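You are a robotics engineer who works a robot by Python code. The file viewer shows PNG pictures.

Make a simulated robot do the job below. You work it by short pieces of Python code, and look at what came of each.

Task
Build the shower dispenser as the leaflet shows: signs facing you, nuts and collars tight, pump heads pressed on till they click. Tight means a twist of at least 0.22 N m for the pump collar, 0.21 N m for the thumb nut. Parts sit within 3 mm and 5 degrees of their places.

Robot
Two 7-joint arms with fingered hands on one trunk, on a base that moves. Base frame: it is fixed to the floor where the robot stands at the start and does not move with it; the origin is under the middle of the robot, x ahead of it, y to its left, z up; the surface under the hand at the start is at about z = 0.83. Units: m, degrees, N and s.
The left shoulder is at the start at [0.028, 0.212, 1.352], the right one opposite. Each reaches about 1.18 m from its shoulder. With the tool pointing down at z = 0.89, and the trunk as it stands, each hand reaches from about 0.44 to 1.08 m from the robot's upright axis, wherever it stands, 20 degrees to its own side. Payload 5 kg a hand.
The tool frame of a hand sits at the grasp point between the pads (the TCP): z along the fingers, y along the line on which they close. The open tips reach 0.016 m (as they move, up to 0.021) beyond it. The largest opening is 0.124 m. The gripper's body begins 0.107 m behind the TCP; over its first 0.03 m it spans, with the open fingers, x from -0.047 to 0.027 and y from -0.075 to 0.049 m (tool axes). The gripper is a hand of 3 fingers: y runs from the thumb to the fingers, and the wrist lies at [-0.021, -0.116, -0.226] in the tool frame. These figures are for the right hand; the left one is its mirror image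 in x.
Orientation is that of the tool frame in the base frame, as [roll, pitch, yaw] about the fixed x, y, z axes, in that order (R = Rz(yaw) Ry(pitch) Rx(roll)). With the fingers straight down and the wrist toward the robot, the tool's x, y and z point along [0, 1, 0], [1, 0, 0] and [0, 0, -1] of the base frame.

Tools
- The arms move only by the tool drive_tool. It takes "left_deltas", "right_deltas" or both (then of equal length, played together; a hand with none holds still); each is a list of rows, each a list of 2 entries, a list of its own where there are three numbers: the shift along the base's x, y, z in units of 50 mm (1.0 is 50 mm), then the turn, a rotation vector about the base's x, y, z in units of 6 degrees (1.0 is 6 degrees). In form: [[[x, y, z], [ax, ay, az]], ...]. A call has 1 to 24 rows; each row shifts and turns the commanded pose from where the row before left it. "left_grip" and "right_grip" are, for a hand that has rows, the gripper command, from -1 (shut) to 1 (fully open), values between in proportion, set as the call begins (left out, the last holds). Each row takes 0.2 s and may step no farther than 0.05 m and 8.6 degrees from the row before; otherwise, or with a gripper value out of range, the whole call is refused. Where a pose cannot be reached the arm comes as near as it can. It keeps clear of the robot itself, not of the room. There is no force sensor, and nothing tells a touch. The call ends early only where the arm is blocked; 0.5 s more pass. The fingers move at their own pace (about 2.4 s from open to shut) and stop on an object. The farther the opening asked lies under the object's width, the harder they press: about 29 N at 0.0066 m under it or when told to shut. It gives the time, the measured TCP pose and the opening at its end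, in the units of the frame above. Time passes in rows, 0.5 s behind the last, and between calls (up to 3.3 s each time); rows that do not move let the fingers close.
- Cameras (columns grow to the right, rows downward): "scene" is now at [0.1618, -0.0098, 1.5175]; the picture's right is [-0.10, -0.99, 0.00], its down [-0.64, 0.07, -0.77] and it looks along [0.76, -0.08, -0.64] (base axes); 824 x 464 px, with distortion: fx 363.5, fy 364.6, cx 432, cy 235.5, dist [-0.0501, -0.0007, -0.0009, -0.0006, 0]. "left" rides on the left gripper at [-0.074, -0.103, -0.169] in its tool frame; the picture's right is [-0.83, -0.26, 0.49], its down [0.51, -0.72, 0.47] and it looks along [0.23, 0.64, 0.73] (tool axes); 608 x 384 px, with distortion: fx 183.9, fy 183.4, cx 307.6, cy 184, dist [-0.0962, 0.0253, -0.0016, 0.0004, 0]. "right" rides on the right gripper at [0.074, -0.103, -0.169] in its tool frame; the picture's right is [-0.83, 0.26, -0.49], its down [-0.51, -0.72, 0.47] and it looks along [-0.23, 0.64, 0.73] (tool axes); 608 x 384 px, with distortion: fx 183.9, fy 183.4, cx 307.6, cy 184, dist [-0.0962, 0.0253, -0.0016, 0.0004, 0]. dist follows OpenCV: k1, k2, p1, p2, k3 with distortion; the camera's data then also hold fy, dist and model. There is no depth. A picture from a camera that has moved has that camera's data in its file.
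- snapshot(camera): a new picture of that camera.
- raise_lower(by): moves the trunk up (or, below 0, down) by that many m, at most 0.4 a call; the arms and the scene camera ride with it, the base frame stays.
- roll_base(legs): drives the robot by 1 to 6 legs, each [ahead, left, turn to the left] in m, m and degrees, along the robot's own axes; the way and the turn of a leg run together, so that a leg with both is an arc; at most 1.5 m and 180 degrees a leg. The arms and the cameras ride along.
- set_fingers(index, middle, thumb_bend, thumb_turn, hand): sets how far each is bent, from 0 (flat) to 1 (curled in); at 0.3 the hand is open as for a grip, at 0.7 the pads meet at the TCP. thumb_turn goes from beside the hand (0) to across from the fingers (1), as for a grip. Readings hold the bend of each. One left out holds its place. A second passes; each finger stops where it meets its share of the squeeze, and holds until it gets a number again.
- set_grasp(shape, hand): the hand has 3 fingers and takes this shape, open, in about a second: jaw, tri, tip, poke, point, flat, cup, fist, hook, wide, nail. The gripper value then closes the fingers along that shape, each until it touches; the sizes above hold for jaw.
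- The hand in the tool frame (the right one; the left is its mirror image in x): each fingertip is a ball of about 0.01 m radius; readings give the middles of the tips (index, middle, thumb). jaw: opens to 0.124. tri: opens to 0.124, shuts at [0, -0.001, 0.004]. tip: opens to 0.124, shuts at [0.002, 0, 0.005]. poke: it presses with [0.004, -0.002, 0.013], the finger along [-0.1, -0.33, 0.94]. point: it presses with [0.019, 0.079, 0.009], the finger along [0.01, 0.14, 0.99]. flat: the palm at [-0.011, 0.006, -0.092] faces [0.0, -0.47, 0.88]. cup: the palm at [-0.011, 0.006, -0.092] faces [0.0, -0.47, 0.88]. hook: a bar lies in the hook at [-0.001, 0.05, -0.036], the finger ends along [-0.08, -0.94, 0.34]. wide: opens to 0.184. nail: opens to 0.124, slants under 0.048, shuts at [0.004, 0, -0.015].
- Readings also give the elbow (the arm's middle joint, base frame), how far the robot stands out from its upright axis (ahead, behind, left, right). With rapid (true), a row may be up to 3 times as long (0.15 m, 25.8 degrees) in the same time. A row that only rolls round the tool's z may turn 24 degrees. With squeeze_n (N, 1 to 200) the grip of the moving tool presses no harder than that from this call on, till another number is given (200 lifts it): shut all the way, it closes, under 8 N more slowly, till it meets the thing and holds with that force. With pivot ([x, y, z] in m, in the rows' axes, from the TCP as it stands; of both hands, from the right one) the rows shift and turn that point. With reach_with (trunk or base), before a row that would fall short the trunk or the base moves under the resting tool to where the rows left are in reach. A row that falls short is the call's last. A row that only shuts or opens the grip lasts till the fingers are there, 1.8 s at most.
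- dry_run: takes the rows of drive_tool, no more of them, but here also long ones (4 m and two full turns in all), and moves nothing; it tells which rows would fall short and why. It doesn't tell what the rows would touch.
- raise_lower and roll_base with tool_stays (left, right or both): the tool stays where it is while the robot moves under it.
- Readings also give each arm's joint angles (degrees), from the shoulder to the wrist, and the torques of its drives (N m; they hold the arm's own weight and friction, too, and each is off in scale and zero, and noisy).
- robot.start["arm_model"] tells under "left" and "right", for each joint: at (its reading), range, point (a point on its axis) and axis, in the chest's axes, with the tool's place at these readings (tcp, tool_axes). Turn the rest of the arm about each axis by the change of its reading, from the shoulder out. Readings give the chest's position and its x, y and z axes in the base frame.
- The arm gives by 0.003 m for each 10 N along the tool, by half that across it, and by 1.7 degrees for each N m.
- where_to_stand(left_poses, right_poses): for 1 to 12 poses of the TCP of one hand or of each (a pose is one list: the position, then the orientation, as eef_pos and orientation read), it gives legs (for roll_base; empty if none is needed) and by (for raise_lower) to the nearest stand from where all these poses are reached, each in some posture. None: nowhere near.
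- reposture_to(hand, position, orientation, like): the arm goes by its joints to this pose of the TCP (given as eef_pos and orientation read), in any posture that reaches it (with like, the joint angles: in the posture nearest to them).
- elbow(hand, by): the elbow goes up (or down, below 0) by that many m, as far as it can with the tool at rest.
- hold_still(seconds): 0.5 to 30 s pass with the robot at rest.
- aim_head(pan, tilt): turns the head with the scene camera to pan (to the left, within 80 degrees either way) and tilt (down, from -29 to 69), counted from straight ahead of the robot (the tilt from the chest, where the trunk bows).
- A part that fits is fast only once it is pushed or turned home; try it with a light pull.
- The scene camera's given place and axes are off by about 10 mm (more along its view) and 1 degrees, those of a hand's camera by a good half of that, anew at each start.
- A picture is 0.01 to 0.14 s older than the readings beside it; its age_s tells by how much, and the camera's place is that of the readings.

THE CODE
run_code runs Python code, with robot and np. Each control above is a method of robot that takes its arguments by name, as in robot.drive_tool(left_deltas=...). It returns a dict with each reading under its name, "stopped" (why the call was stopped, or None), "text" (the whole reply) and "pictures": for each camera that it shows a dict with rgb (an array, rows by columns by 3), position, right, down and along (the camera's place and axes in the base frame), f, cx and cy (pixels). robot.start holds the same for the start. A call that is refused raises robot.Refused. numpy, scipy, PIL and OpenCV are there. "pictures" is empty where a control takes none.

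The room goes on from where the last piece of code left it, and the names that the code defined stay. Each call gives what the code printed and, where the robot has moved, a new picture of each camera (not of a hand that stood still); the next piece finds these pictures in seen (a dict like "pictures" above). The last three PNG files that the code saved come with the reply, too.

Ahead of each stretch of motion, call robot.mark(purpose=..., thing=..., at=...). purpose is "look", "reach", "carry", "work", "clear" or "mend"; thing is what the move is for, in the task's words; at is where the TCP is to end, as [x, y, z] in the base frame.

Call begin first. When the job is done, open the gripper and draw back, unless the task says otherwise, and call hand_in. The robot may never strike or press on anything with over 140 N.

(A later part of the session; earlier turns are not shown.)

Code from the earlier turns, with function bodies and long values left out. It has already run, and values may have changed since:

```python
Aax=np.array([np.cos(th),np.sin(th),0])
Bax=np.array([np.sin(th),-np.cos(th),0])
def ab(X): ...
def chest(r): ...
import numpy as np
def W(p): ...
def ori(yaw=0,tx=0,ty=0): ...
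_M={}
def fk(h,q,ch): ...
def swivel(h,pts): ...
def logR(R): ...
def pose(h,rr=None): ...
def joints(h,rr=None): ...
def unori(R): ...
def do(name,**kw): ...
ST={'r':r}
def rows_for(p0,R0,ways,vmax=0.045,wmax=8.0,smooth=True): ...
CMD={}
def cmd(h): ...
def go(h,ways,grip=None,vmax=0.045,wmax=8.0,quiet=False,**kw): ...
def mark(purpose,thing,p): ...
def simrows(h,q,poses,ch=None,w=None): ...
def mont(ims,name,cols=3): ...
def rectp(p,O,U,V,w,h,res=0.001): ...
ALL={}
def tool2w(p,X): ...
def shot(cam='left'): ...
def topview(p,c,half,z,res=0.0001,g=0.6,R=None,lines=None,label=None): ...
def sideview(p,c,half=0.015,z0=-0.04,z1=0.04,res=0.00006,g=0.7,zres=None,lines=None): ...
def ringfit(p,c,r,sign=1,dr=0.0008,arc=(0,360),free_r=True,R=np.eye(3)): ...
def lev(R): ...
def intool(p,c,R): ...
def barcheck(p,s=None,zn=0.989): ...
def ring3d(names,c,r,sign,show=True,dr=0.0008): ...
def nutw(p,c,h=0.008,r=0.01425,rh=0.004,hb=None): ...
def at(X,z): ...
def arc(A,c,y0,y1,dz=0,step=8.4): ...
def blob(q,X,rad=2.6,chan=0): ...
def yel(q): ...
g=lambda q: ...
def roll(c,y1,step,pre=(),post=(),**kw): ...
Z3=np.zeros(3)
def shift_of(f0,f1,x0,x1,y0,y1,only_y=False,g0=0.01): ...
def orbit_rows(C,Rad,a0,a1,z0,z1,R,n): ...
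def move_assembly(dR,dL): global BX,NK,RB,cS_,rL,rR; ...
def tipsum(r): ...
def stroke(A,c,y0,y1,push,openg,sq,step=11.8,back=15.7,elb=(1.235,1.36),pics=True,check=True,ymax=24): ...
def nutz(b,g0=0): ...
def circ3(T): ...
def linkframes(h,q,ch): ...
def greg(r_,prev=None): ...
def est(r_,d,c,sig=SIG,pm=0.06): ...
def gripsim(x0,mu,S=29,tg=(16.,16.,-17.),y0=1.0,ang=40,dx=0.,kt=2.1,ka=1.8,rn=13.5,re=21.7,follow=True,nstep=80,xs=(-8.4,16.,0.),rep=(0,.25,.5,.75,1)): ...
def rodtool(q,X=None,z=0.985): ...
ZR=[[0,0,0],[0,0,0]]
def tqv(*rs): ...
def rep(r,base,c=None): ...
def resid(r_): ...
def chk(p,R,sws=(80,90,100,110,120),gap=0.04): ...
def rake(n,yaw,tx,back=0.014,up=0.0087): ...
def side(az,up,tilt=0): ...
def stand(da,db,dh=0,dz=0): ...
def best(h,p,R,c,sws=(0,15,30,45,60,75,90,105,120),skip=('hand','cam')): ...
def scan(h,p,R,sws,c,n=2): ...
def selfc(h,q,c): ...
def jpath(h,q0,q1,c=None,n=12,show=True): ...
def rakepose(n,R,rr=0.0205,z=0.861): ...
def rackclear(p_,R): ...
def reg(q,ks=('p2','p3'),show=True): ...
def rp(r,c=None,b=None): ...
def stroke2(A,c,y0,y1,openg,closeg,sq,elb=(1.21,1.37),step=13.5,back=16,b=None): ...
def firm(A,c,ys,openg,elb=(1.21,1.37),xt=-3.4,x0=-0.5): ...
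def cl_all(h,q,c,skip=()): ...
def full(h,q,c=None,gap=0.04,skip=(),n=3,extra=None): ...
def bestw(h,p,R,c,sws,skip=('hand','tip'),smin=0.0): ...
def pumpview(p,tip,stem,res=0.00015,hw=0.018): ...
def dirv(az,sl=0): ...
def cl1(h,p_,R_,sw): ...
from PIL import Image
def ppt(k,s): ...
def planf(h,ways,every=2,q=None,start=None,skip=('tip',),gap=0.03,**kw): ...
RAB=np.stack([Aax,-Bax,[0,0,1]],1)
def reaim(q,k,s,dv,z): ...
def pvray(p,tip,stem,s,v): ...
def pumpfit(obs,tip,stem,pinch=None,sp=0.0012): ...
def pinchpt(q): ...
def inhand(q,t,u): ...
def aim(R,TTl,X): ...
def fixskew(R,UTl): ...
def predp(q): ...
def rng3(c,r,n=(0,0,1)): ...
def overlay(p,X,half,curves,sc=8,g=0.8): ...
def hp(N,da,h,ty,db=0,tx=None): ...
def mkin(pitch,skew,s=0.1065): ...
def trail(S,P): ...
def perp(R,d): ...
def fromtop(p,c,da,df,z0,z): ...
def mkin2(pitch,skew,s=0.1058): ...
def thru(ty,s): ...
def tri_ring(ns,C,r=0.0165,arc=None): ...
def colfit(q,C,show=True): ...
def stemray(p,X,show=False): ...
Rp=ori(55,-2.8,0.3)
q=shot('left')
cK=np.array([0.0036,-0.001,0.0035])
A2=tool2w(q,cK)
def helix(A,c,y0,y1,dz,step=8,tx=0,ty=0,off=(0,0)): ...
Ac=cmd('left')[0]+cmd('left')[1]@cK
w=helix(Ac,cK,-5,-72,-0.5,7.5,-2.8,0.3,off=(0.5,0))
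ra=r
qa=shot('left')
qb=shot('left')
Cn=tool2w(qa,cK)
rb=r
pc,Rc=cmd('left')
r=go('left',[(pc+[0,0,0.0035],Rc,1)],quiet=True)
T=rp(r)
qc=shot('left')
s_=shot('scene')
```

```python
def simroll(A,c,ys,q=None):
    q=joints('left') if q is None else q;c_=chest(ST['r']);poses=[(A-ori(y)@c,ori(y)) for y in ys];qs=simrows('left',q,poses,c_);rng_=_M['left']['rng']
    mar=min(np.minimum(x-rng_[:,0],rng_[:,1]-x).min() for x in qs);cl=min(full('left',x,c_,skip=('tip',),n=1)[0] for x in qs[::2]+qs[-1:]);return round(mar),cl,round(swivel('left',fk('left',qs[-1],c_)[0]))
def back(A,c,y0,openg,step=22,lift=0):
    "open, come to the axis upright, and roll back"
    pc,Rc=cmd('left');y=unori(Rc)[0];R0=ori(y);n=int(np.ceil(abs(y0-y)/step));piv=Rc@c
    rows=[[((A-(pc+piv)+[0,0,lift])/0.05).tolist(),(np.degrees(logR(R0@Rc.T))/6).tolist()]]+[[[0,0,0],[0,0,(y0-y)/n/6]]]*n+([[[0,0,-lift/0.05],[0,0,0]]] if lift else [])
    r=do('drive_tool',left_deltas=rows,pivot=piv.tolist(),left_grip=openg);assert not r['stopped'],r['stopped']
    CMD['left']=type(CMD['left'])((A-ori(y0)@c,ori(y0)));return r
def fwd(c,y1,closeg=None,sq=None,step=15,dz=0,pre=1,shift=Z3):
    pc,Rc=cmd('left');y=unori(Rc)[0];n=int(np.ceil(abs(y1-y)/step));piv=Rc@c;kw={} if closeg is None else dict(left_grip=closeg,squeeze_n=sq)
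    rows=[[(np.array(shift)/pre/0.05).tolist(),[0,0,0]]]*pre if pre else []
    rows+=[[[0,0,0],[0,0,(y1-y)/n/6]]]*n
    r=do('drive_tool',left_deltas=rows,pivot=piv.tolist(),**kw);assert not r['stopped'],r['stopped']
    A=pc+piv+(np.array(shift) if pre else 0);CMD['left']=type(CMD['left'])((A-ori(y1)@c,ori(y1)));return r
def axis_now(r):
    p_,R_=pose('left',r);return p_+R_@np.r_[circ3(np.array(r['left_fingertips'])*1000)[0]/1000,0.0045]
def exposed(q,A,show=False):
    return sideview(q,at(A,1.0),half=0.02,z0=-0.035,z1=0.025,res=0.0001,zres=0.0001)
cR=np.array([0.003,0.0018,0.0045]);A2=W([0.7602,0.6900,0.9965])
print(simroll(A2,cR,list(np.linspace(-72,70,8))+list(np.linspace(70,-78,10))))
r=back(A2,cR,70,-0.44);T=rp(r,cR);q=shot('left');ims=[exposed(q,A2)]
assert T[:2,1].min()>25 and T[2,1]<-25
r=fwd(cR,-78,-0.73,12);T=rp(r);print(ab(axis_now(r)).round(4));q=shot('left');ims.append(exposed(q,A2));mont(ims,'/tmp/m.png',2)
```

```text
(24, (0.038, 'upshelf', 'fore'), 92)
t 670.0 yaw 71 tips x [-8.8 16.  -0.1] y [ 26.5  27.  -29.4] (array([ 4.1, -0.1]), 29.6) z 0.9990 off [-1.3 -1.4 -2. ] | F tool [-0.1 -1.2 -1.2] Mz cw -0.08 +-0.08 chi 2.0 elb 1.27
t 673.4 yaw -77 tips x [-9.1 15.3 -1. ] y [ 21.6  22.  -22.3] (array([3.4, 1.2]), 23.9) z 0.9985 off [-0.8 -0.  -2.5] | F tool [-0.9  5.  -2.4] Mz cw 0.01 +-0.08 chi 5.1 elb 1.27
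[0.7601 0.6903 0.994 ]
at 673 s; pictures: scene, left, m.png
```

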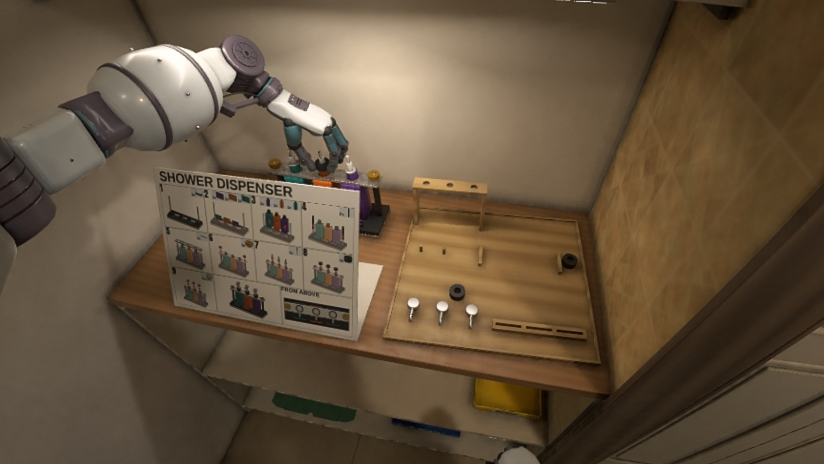

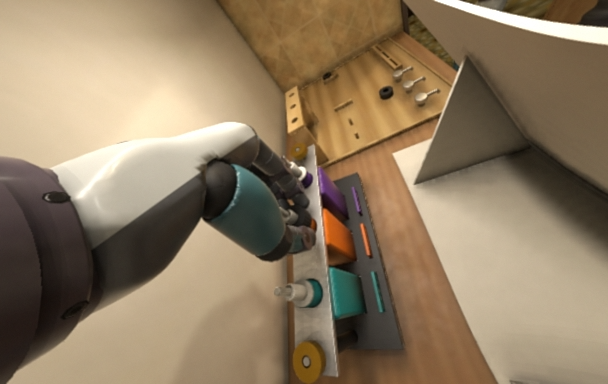

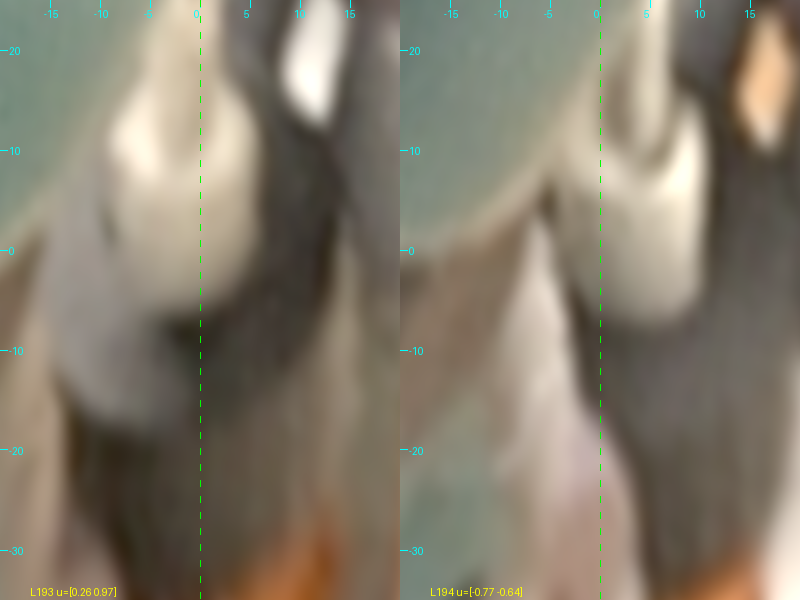

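```python
def strokes(A,c,n,y0,y1,openg=-0.44,closeg=-0.73,sq=12,dz=0.0011,lift=0,zmin=0.9845):
    ims=[]
    for i in range(n):
        A=at(A,max(zmin,A[2]-dz))
        if ST['r']['left_elbow'][2]<1.235:
            r=do('elbow',hand='left',by=round(1.33-ST['r']['left_elbow'][2],3));print('   elbow ->',r['left_elbow'][2])
        m,cl,sw=simroll(A,c,list(np.linspace(unori(cmd('left')[1])[0],y0,7))+list(np.linspace(y0,y1,9)));assert m>8 and cl[0]>0.015,(m,cl,sw)
        r=back(A,c,y0,openg,lift=lift);T=tipsum(r)[1];assert T[:2,1].min()>24.5 and T[2,1]<-24.5 and abs(T[0,1]-T[1,1])<3.5,T
        r=fwd(c,y1,closeg,sq);T=rp(r);print('     axis',ab(axis_now(r)).round(4),'lag %.2f'%(unori(pose('left')[1])[0]-y1),'cl',cl[0]);q=shot('left');ims.append(exposed(q,A))
        if T[2,0]<-3.4 or T[2,0]>4 or abs(circ3(T)[0][0]-c[0]*1000)>3: print('seated?');break
    mont(ims,'/tmp/m.png',4);return A
A2=strokes(W([0.7602,0.6900,0.9975]),cR,3,70,-78)
```

```text
t 680.4 yaw -78 tips x [-8.7 16.4  0.1] y [ 21.7  22.2 -22.3] (array([4.3, 1.4]), 24.1) z 0.9976 off [-1.3 -2.2 -3.3] | F tool [-2.4  4.9 -2.7] Mz cw 0.12 +-0.08 chi 8.7 elb 1.27
     axis [0.7595 0.689  0.9931] lag 0.50 cl 0.044
t 686.3 yaw -77 tips x [-8.3 16.8 -0.8] y [ 20.5  22.2 -23.4] (array([5.7, 0.3]), 24.6) z 0.9971 off [-2.3 -1.3 -2.7] | F tool [-2.5  4.8 -2.3] Mz cw 0.03 +-0.08 chi 5.9 elb 1.27
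     axis [0.76   0.6911 0.9926] lag 0.70 cl 0.046
t 692.5 yaw -77 tips x [-8.6 15.8 -0.9] y [ 21.   21.9 -24.3] (array([ 4.4, -0.1]), 24.8) z 0.9966 off [-2.  -1.4 -2.1] | F tool [-0.9  3.7 -3.3] Mz cw 0.13 +-0.08 chi 13.5 elb 1.27
     axis [0.7604 0.6896 0.9921] lag 0.60 cl 0.047
at 692 s; pictures: scene, m.png
```

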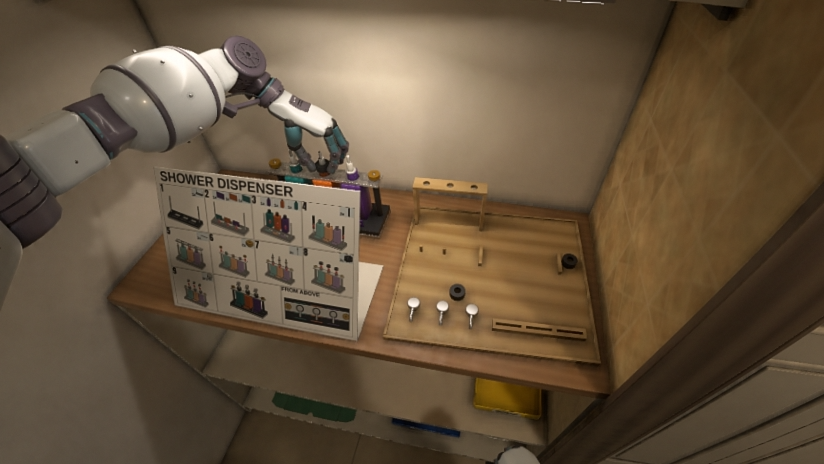

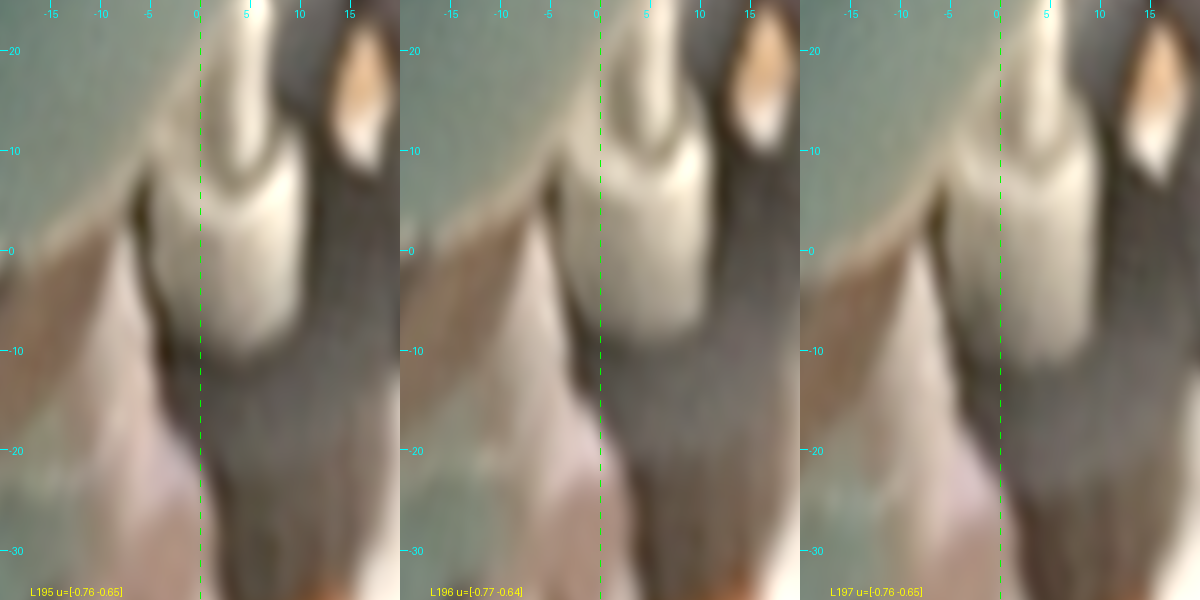

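```python
def firmc(A,c,ys,openg=-0.42,lift=0,xt=-3.4):
    if ST['r']['left_elbow'][2]<1.235: r=do('elbow',hand='left',by=round(1.33-ST['r']['left_elbow'][2],3));print('   elbow ->',r['left_elbow'][2])
    r=back(A,c,ys[0],openg,lift=lift);T=tipsum(r)[1];assert T[:2,1].min()>24.5 and T[2,1]<-24.5 and abs(T[0,1]-T[1,1])<3.5,T
    for i,y in enumerate(ys[1:]):
        r=fwd(c,y,-0.85,200,step=13) if i==0 else fwd(c,y,step=13,pre=0)
        T=rp(r);lag=unori(pose('left')[1])[0]-y;print('     axis',ab(axis_now(r)).round(4),'lag %.2f'%lag)
        if T[2,0]<xt or T[2,0]>4.5 or abs(circ3(T)[0][0]-c[0]*1000)>3.5 or lag>0.95: print('seated?');return True
    return False
cF=np.array([0.001,0.0018,0.0045]);A2=W([0.7607,0.6905,0.9905])
firmc(A2,cF,(70,20,-15,-48,-78))
q=shot('left');Image.fromarray(exposed(q,A2)).save('/tmp/m.png')
```

```text
t 697.5 yaw 21 tips x [-8.8 15.9 -1.4] y [ 21.1  21.2 -22.9] (array([3.6, 0.6]), 24.0) z 0.9926 off [-2.3 -0.5 -2.4] | F tool [-0.5 -0.6 -1.9] Mz cw 0.10 +-0.08 chi 0.4 elb 1.28
     axis [0.7604 0.6879 0.9881] lag 0.90
t 698.8 yaw -14 tips x [-8.6 15.2 -1.4] y [ 19.9  22.1 -22.9] (array([5.2, 0.2]), 24.0) z 0.9915 off [-1.4 -0.2 -3.5] | F tool [-1.5 -0.2 -1.6] Mz cw 0.09 +-0.09 chi 10.6 elb 1.29
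     axis [0.7638 0.6898 0.987 ] lag 0.80
seated?
at 699 s; pictures: scene, left, m.png
```

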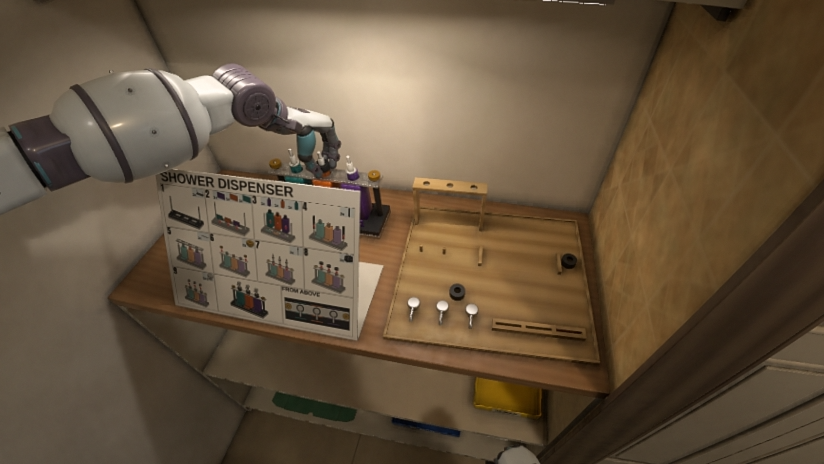

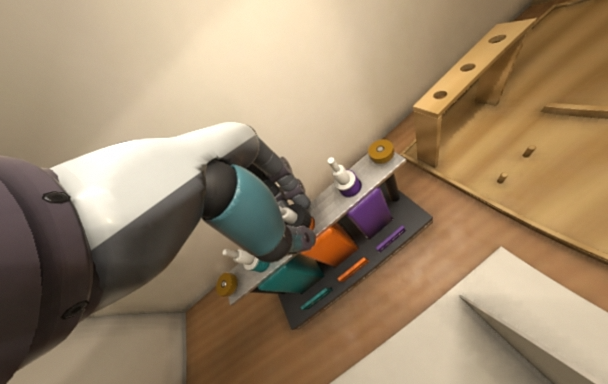

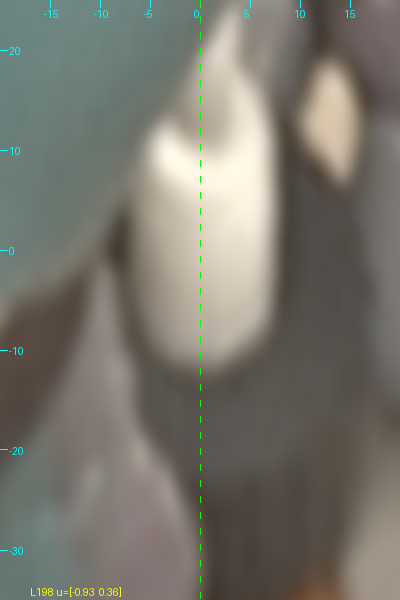

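```python
Rc=cmd('left')[1]
r=fwd(cF,-46,step=11,pre=1,shift=Rc@np.array([0.0015,0,0]));T=rp(r);print('     axis',ab(axis_now(r)).round(4),'lag %.2f'%(unori(pose('left')[1])[0]+46));ra=r
```

```text
t 701.0 yaw -45 tips x [-7.8 16.  -1.4] y [ 20.1  21.4 -22.9] (array([5.2, 0.1]), 23.9) z 0.9928 off [-1.5 -1.3 -2.2] | F tool [-1.4  4.2 -5.5] Mz cw 0.08 +-0.09 chi 24.6 elb 1.27
     axis [0.7648 0.6914 0.9883] lag 0.50
at 701 s; pictures: scene, left
```

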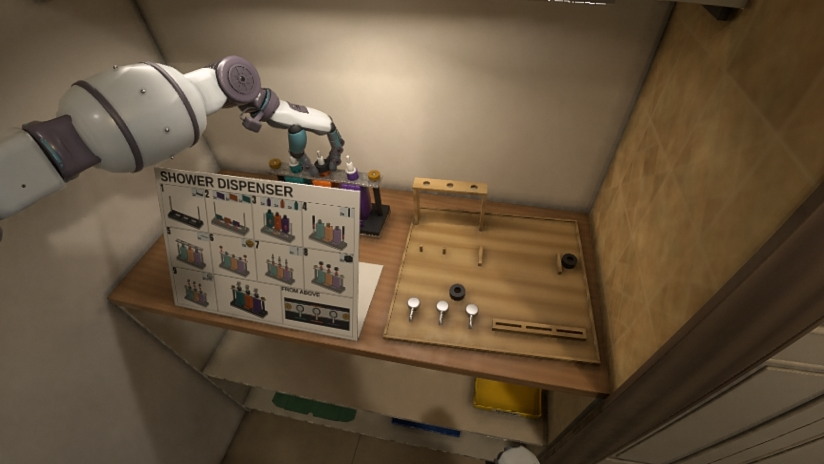

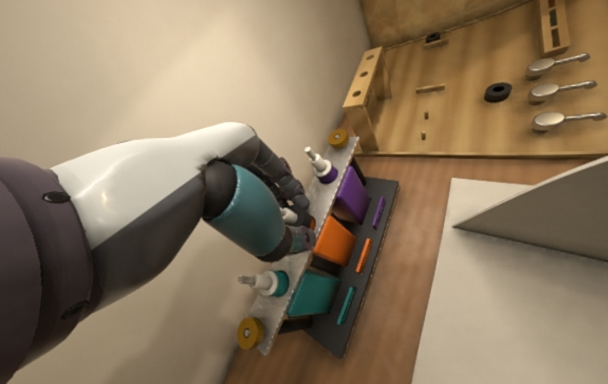

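```python
q=shot('left');s_=shot('scene')
for n in ('L190','L194','L197','L198',q['name']):
    p_=ALL[n];o=[]
    for X in (W([0.886,0.691,0.985]),W([0.637,0.688,0.985])):
        c1,r1,s1=ringfit(p_,X,0.0032,sign=-1,dr=0.0012,free_r=False);o.append((ab(c1)[:2].round(4).tolist(),round(s1,2)))
    print(n,o)
mont([exposed(q,A2),sideview(s_,at(A2,1.0),half=0.04,z0=-0.04,z1=0.035,res=0.000125,zres=0.000125),sideview(ALL['S105'],at(A2,1.0),half=0.04,z0=-0.04,z1=0.035,res=0.000125,zres=0.000125)],'/tmp/m.png',3)
```

```text
L190 [([0.8856, 0.6903], np.float64(0.73)), ([0.6353, 0.6861], np.float64(0.41))]
L194 [([0.885, 0.6901], np.float64(0.77)), ([0.6347, 0.6852], np.float64(0.42))]
L197 [([0.8857, 0.6911], np.float64(0.77)), ([0.6356, 0.6859], np.float64(0.39))]
L198 [([0.8854, 0.6933], np.float64(0.6)), ([0.6352, 0.689], np.float64(0.59))]
L199 [([0.8865, 0.6908], np.float64(0.66)), ([0.635, 0.6864], np.float64(0.53))]
at 701 s; pictures: m.png
```

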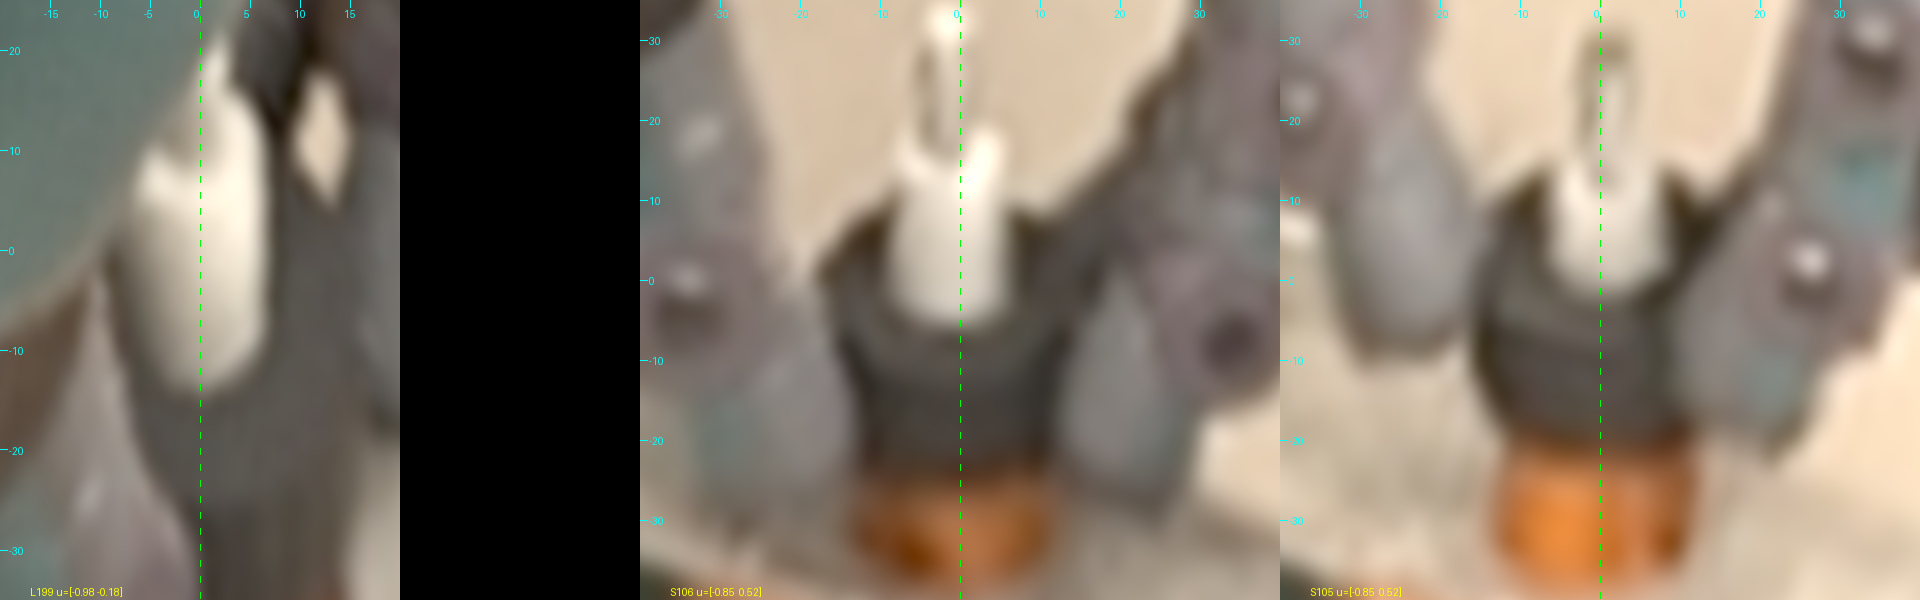

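```python
Rc=cmd('left')[1]
r=fwd(cF,-78,step=11,pre=1,shift=Rc@np.array([-0.002,0,0.0012]));T=rp(r);print('     axis',ab(axis_now(r)).round(4),'lag %.2f'%(unori(pose('left')[1])[0]+78));ra=r
q=shot('left');Image.fromarray(exposed(q,A2)).save('/tmp/m.png')
```

```text
t 702.4 yaw -77 tips x [-10.3  16.   -1.1] y [ 19.6  21.4 -21.7] (array([4.2, 1.1]), 23.5) z 0.9912 off [-1.3 -0.2 -2.6] | F tool [ 0.5  5.  -4. ] Mz cw 0.18 +-0.08 chi 12.4 elb 1.26
     axis [0.7608 0.6922 0.9867] lag 0.60
at 702 s; pictures: scene, left, m.png
```

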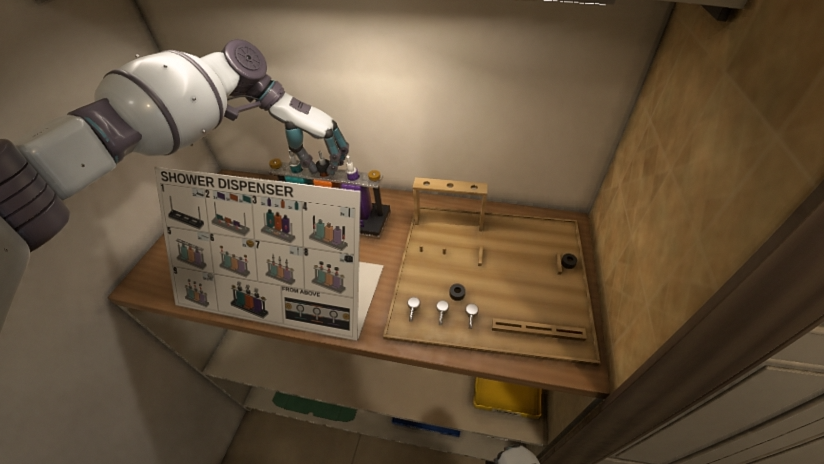

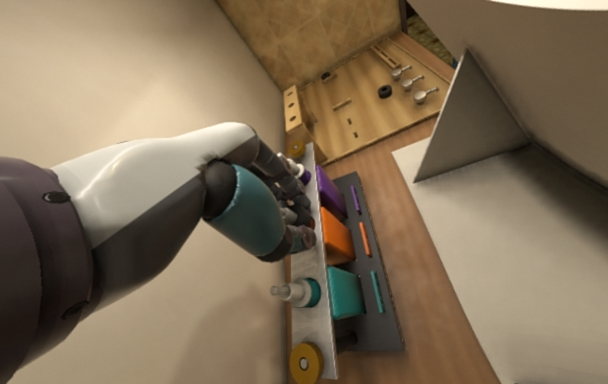

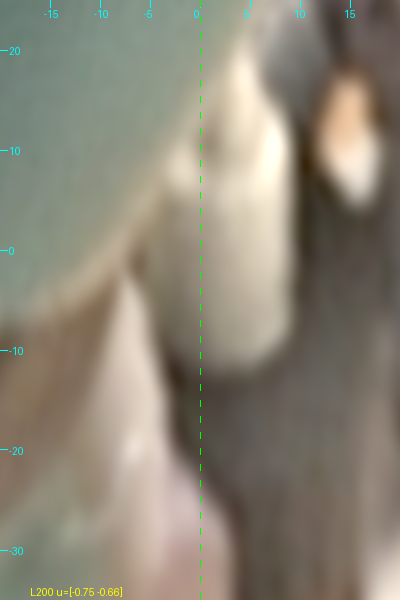

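```python
def mz(r): return float(est(r,resid(r),[0.003,0.001,0.004]).split('cw')[1].split()[0])
def firmc(A,c,ys,openg=-0.42,lift=0,lim=0.36,first=True):
    if first:
        if ST['r']['left_elbow'][2]<1.235: r=do('elbow',hand='left',by=round(1.33-ST['r']['left_elbow'][2],3));print('   elbow ->',r['left_elbow'][2])
        r=back(A,c,ys[0],openg,lift=lift);T=tipsum(r)[1];assert T[:2,1].min()>24.5 and T[2,1]<-24.5 and abs(T[0,1]-T[1,1])<3.5,T
    for i,y in enumerate(ys[1:]):
        r=fwd(c,y,-0.85,200,step=13) if i==0 and first else fwd(c,y,step=13,pre=0)
        T=rp(r);lag=unori(pose('left')[1])[0]-y;print('     axis',ab(axis_now(r)).round(4),'lag %.2f'%lag,'mz',mz(r))
        if T[2,0]<-5 or T[2,0]>4.5 or not -2<circ3(T)[0][0]<7 or mz(r)>lim: print('stop');return True
    return False
cF=np.array([0.002,0.0018,0.0045]);A2=W([0.7615,0.6905,0.9893])
firmc(A2,cF,(70,25,-10,-45,-78))
q=shot('left');Image.fromarray(exposed(q,A2)).save('/tmp/m.png')
```

```text
t 708.5 yaw 25 tips x [-7.7 16.1 -0.5] y [ 20.8  22.6 -21.3] (array([5.7, 1.4]), 23.6) z 0.9905 off [-2.5  0.1 -3.3] | F tool [ 0.6  0.  -1.2] Mz cw 0.06 +-0.08 chi 0.9 elb 1.28
     axis [0.7622 0.6887 0.986 ] lag 0.30 mz 0.06
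t 709.6 yaw -9 tips x [-8.6 16.1 -0.5] y [ 19.3  22.6 -21.3] (array([6.4, 1.2]), 23.5) z 0.9904 off [-2.6  0.4 -3.4] | F tool [ 1.1 -0.9 -1.1] Mz cw 0.03 +-0.09 chi 1.1 elb 1.29
     axis [0.7634 0.6911 0.9859] lag 0.70 mz 0.03
t 710.8 yaw -45 tips x [-8.6 16.1 -0.5] y [ 19.3  22.6 -21.3] (array([6.4, 1.2]), 23.5) z 0.9907 off [-3.  -1.7 -3.1] | F tool [ 0.6  6.1 -0.5] Mz cw 0.28 +-0.09 chi 18.5 elb 1.27
     axis [0.7621 0.6915 0.9862] lag 0.30 mz 0.3
t 711.9 yaw -77 tips x [-8.6 16.3 -1.9] y [ 19.3  21.8 -21. ] (array([5.8, 1. ]), 23.3) z 0.9910 off [-0.9 -1.4 -2.8] | F tool [ 6.4  5.8 -3. ] Mz cw -0.01 +-0.08 chi 7.9 elb 1.26
     axis [0.7622 0.6927 0.9865] lag 0.60 mz 0.0
at 712 s; pictures: scene, m.png
```

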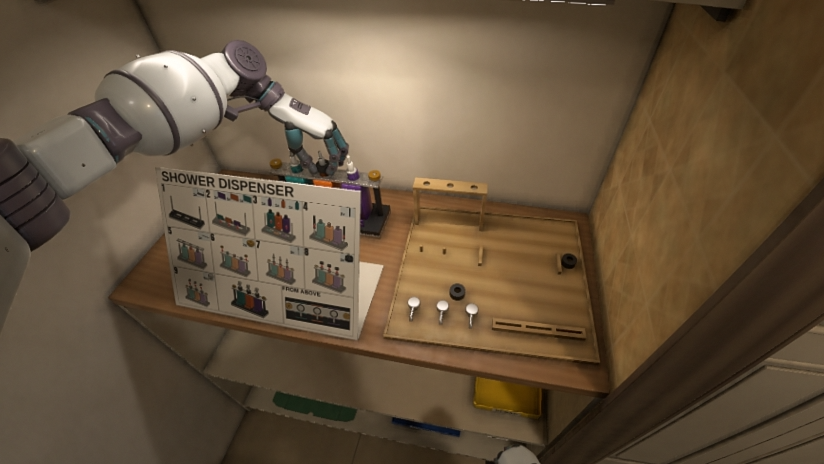

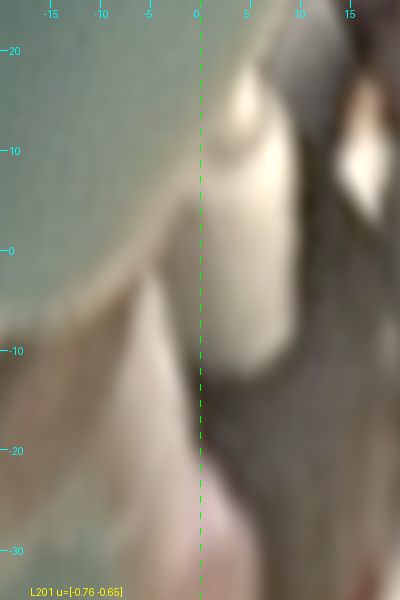

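```python
A2=W([0.7620,0.6905,0.9885])
firmc(A2,cF,(70,10,-35,-78))
q=shot('left');s_=shot('scene');mont([exposed(q,A2),sideview(s_,at(A2,1.0),half=0.04,z0=-0.04,z1=0.035,res=0.000125,zres=0.000125)],'/tmp/m.png',2)
```

```text
t 718.4 yaw 10 tips x [-9.  15.9 -0.9] y [ 20.7  22.  -22.7] (array([4.5, 0.8]), 24.1) z 0.9904 off [-0.8 -1.1 -2.6] | F tool [ 0.8 -0.1 -1.3] Mz cw 0.01 +-0.08 chi 0.7 elb 1.28
     axis [0.7635 0.688  0.9859] lag 0.50 mz 0.01
t 719.8 yaw -35 tips x [-9.1 15.9 -1.3] y [ 20.5  22.  -21.4] (array([4.6, 1.4]), 23.5) z 0.9896 off [-1.8 -0.5 -3.4] | F tool [-3.1  3.8  0.2] Mz cw 0.09 +-0.09 chi 16.8 elb 1.28
     axis [0.7625 0.6911 0.9851] lag 0.40 mz 0.1
t 721.2 yaw -77 tips x [-10.   16.4  -8.1] y [ 21.5  18.7 -20.5] (array([1.2, 1. ]), 23.4) z 0.9896 off [-1.4 -0.1 -3.4] | F tool [-2.9  3.8 -1.8] Mz cw 0.49 +-0.08 chi 14.8 elb 1.26
     axis [0.7612 0.6895 0.9851] lag 1.00 mz 0.48
stop
at 721 s; pictures: scene, m.png
```

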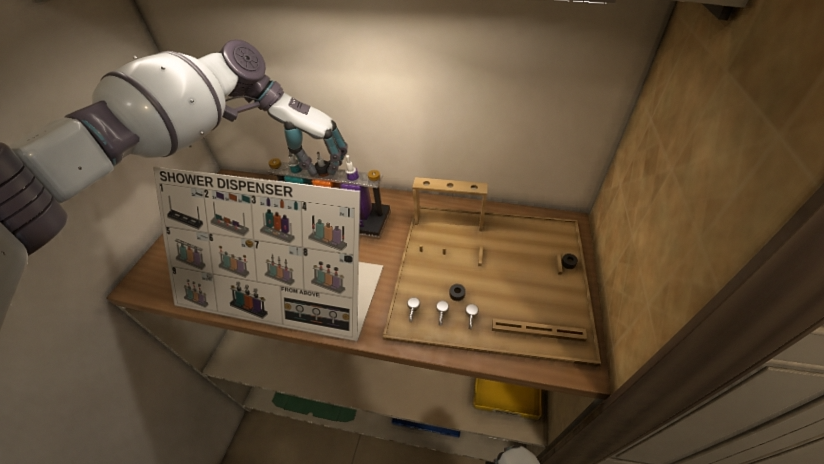

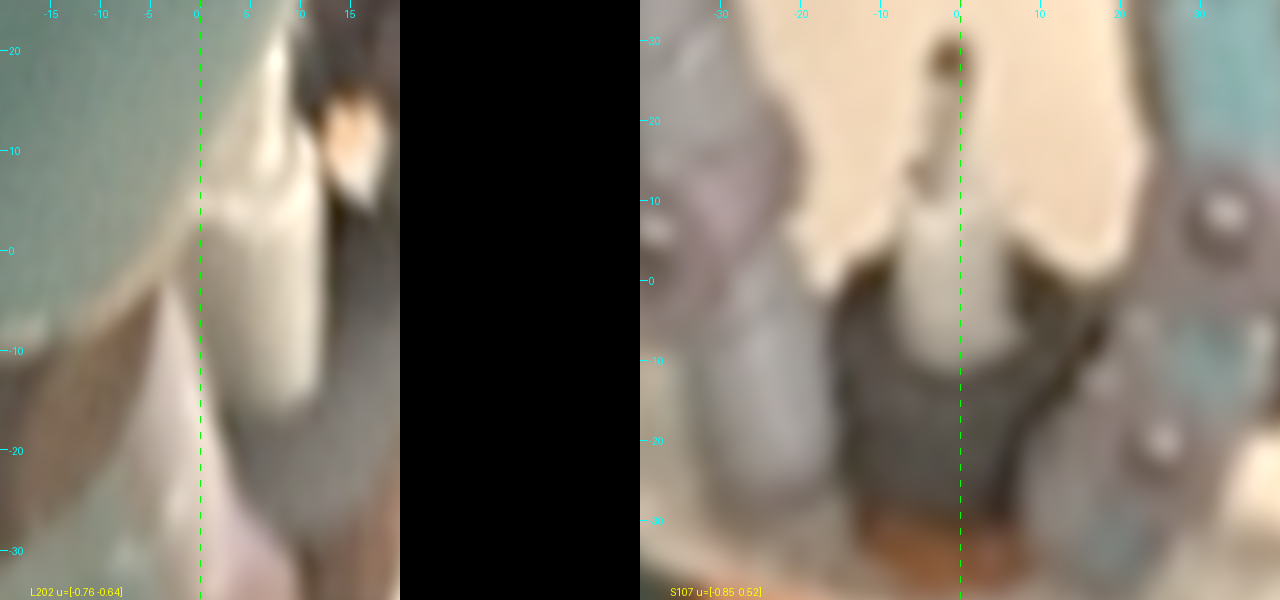

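```python
r1=ST['r'];r=fwd(cF,-85,step=7,pre=0);T=rp(r);r2=r;lagc=unori(pose('left')[1])[0]+85;print('lag %.2f'%lagc)
mark('clear','pump collar',cmd('left')[0]+[0,0,0.06])
r=do('drive_tool',left_deltas=[ZR],left_grip=-0.42);rp(r);print('open lag %.2f'%(unori(pose('left')[1])[0]+85));ro=r
print('diff',est(r2,tqv(r2)-tqv(ro),[0.001,0.001,0.004]),'|',est(r1,resid(r1)-resid(ro),[0.001,0.001,0.004]))
```

```text
t 721.8 yaw -84 tips x [-8.4 16.4 -4.3] y [ 17.9  22.1 -19.8] (array([7.3, 0.5]), 23.4) z 0.9901 off [-1.9 -3.7 -2.9] | F tool [ 4.   2.2 -3.3] Mz cw 0.27 +-0.08 chi 8.9 elb 1.25
lag 1.00
t 723.4 yaw -85 tips x [-8.1 15.5 -0.2] y [ 27.3  27.7 -29.9] (array([ 4.2, -0.2]), 30.1) z 0.9906 off [-1.  -1.3 -2.4] | F tool [-0.5  2.5 -1.3] Mz cw -0.06 +-0.08 chi 19.1 elb 1.26
open lag 0.40
diff F tool [ 4.7 -0.4 -2. ] Mz cw 0.34 +-0.08 chi 2.2 | F tool [-2.   1.5 -0.5] Mz cw 0.52 +-0.08 chi 5.9
at 723 s; pictures: scene, left
```

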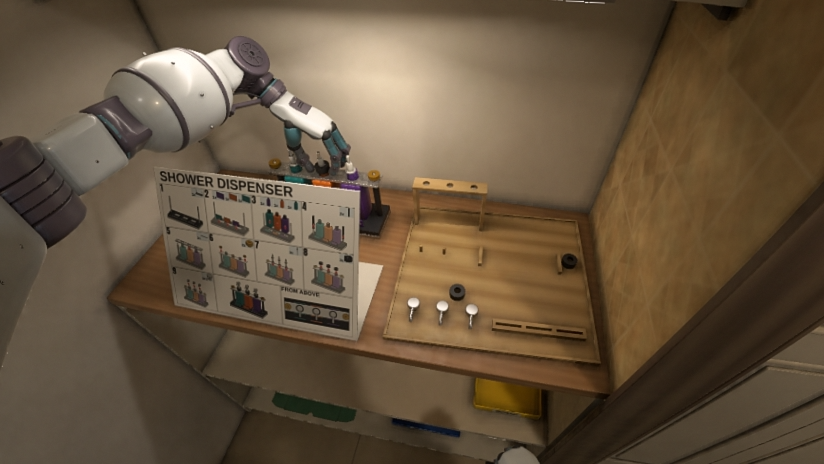

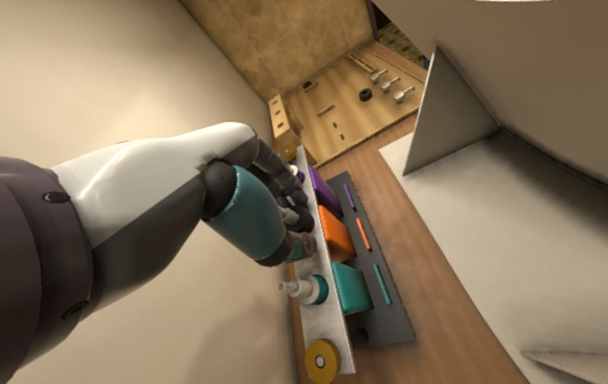

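```python
cC=np.array([0.003,0.0010,0.0045]);Rk=ori(15,0,0);Ck=W([0.4120,0.5002,0.8513]);Pk=Ck-Rk@cC
ways=[(at(A2,1.008)-ori(-70)@cF,ori(-70),2),(at(A2,1.046)+W([-0.003,-0.008,0])-ori(-40)@cF,ori(-40),4),(W([0.735,0.63,1.052]),ori(-28)),(W([0.56,0.60,1.04]),ori(-5)),(W([0.44,0.53,0.96]),ori(12)),(Pk+[0,0,0.026],Rk,3)]
qq=planf('left',ways+[(Pk,Rk)],every=2,skip=(),gap=0.04)
rows,poses=rows_for(*cmd('left'),ways)
STEMS=[W([0.692,0.688,1.028]),W([0.7615,0.690,1.028]),W([0.834,0.691,1.028])]
def stemclear(poses,T,r=0.0105,extra=0):
    o=[]
    for p_,R_ in poses:
        P=p_+np.array(T)@R_.T-[0,0,0.003];o.append(round(1000*min(np.linalg.norm(np.r_[(x-s)[:2],max(0,x[2]-s[2])])-r-0.0035 for x in P for s in STEMS)))
    return o
print(stemclear(poses,ST['r']['left_fingertips']))
```

```text
0 [0.763 0.688 1.003] [-78.   0.  -0.] sw 82 j6 41 [(0.049, 'upshelf', 'fore'), (0.068, 'leaflet', 'fore')]
2 [0.762 0.686 1.022] [-62.   0.  -0.] sw 84 j6 51 [(0.046, 'upshelf', 'fore'), (0.051, 'upshelf', 'drum')]
4 [0.76  0.682 1.041] [-47.   0.  -0.] sw 86 j6 59 [(0.035, 'upshelf', 'drum'), (0.042, 'upshelf', 'neck')]
6 [0.747 0.655 1.051] [-34.   0.  -0.] sw 88 j4 53 [(0.033, 'upshelf', 'drum'), (0.05, 'upshelf', 'neck')]
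8 [0.691 0.622 1.049] [-22.   0.  -0.] sw 89 j4 41 [(0.045, 'upshelf', 'drum'), (0.054, 'leaflet', 'hand')]
10 [0.604 0.607 1.043] [-11.   0.  -0.] sw 88 j4 33 [(0.04, 'leaflet', 'hand'), (0.053, 'leaflet', 'tip')]
12 [0.53  0.582 1.02 ] [-1.  0. -0.] sw 87 j4 28 [(0.02, 'leaflet', 'hand'), (0.065, 'leaflet', 'tip')]
14 [0.47  0.548 0.98 ] [ 8.  0. -0.] sw 85 j4 26 [(0.087, 'leaflet', 'hand'), (0.094, 'leaflet', 'cuff')]
16 [0.43  0.52  0.934] [13.  0. -0.] sw 83 j4 26 [(0.082, 'leaflet', 'fore'), (0.119, 'leaflet', 'hand')]
18 [0.409 0.5   0.882] [15.  0. -0.] sw 82 j6 25 [(0.073, 'leaflet', 'fore'), (0.129, 'rack', 'hand')]
19 [0.409 0.5   0.856] [15.  0. -0.] sw 82 j6 27 [(0.064, 'leaflet', 'fore'), (0.106, 'desk', 'hand')]
rows 20 worst (0.02, 'leaflet', 'hand')
[13, 13, 14, 13, 11, 13, 9, 27, 23, 43, 79, 119, 152, 186, 219, 253, 267, 281, 295]
at 723 s; pictures: none, as the robot has not moved
```

```python
ways[3]=(W([0.53,0.625,1.04]),ori(-3));ways[4]=(W([0.43,0.535,0.96]),ori(12))
qq=planf('left',ways,every=40,skip=(),gap=0.04)
mark('reach','pump collar',Pk)
r=go('left',ways,grip=-0.3)
q=shot('left');c1=colfit(q,at(Ck,0.8528));print(tipsum(r)[1].round(1).tolist())
```

```text
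0 [0.763 0.688 1.003] [-78.   0.  -0.] sw 82 j6 41 [(0.049, 'upshelf', 'fore'), (0.068, 'leaflet', 'fore')]
19 [0.409 0.5   0.882] [15.  0. -0.] sw 82 j6 25 [(0.073, 'leaflet', 'fore'), (0.129, 'rack', 'hand')]
rows 20 worst (0.028, 'upshelf', 'drum')
t 728.0 stop None | left tcp [0.4069 0.4971 0.8788] ori [15.4 -0.2  0. ] gap 0.0435 sw 82 q [ 78.1  32.7 -94.3 116.6  25.8 -89.9 100.1] tq [34.61, -1.56, 18.5, 6.98, -1.47, -0.43, 0.45] (0.073, 'leaflet', 'fore')
   err mm [-2.  -2.9 -3. ] deg [-0.19  0.05  0.4 ]
L203 hole [0.4108 0.4991 0.8528] 6.8 1.12 tool [ 3.6  3.1 26.1]
[[-8.2, 31.5, 4.4], [14.7, 31.1, 4.9], [-0.6, -32.7, 3.0]]
at 728 s; pictures: scene, left
```

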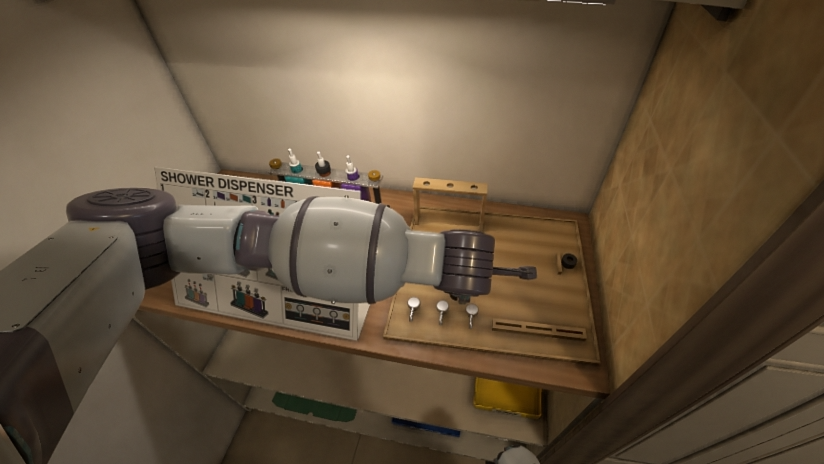

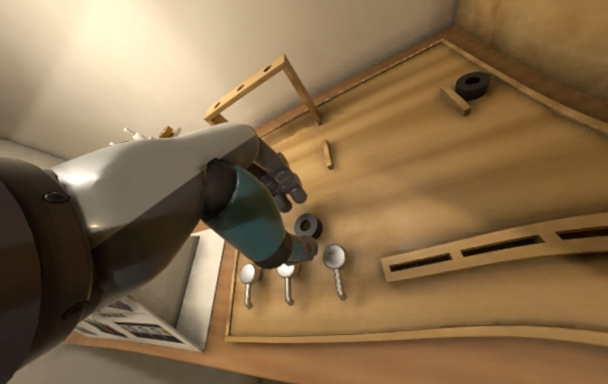

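```python
Rk=ori(2,0,0);Ck=W([0.4110,0.4993,0.8513]);Pk=Ck-Rk@cC+W([0.0015,0.0022,0.0022])
r=go('left',[(Pk+[0,0,0.016],Rk,2),(Pk+[0,0,0.005],Rk,1),(Pk,Rk,2)],grip=-0.38)
q=shot('left');c1=colfit(q,at(Ck,0.8528));print('ball z',tool2w(q,np.array(r['left_fingertips']))[:,2].round(4),est(r,resid(r),cC))
```

```text
t 729.3 stop None | left tcp [0.4068 0.5001 0.8558] ori [ 2.4 -0.4  0.2] gap 0.0365 sw 85 q [ 78.3  35.4 -97.2 115.7  23.6 -78.   90.7] tq [33.8, 0.59, 18.36, 7.82, -1.42, -0.24, 0.41] (0.065, 'leaflet', 'fore')
   err mm [-2.7 -0.5 -2.2] deg [-0.41 -0.18  0.4 ]
L204 hole [0.4122 0.4998 0.8528] 6.8 0.97 tool [4.4 0.4 2.7]
ball z [0.8503 0.8513 0.8513] F tool [ 0.3  0.  -0.9] Mz cw -0.00 +-0.08 chi 7.7
at 729 s; pictures: scene, left
```

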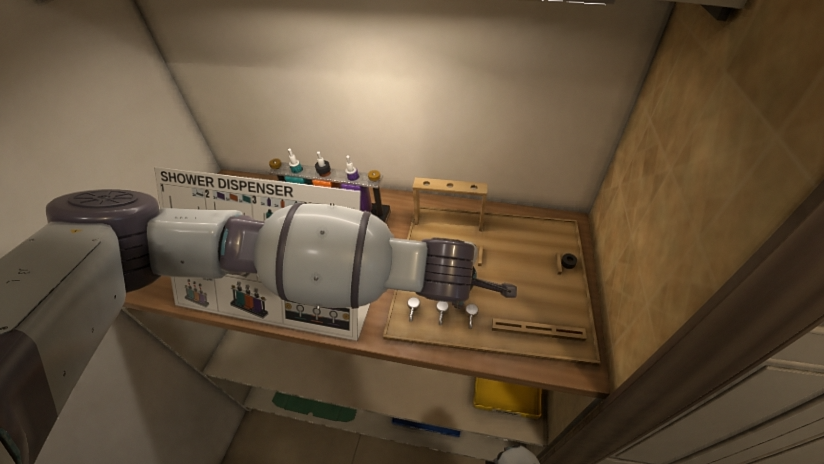

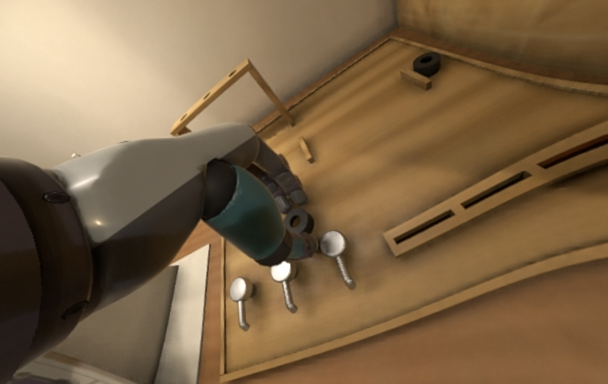

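```python
P1=Pk+W([0.001,0,0])
r=do('drive_tool',left_deltas=[[((P1-Pk)/0.05).tolist(),[0,0,0]],ZR,ZR],left_grip=-0.8,squeeze_n=12);CMD['left']=type(CMD['left'])((P1,Rk))
T=rp(r);q=shot('left');QK=q;c1=colfit(q,at(Ck,0.8528));aK=q['pose'][1].T@np.array([0,0,-1.]);print(aK)
def blobtop(p,X,z=1.028,half=0.009):
    im=rectp(p,at(X,z)+W([half,half,0]),-Aax,-Bax,90,90,half*2/90).astype(float).mean(2);w=np.clip(im-np.percentile(im,90),0,None);yy,xx=np.mgrid[:90,:90]
    return at(X,z)+W([half-(w*xx).sum()/w.sum()*half*2/90,half-(w*yy).sum()/w.sum()*half*2/90,0])
mont([topview(ALL[n],STEMS[2],(0.012,0.012),1.028,res=0.00008,R=RAB) for n in ('L190','L194','L198','L199','L201','S107')],'/tmp/m.png',6)
```

```text
t 730.3 yaw 2 tips x [-8.5 15.8  0.5] y [ 20.6  23.  -23. ] (array([5.7, 0.8]), 24.4) z 0.8552 off [-1.6 -1.6 -2.8] | F tool [ 0.  -0.1 -0.5] Mz cw -0.02 +-0.08 chi 1.2 elb 1.17
L205 hole [0.4121 0.501  0.8528] 6.8 1.0 tool [4.  1.  1.9]
[ 0.0029 -0.0076  1.    ]
at 730 s; pictures: scene, left, m.png
```

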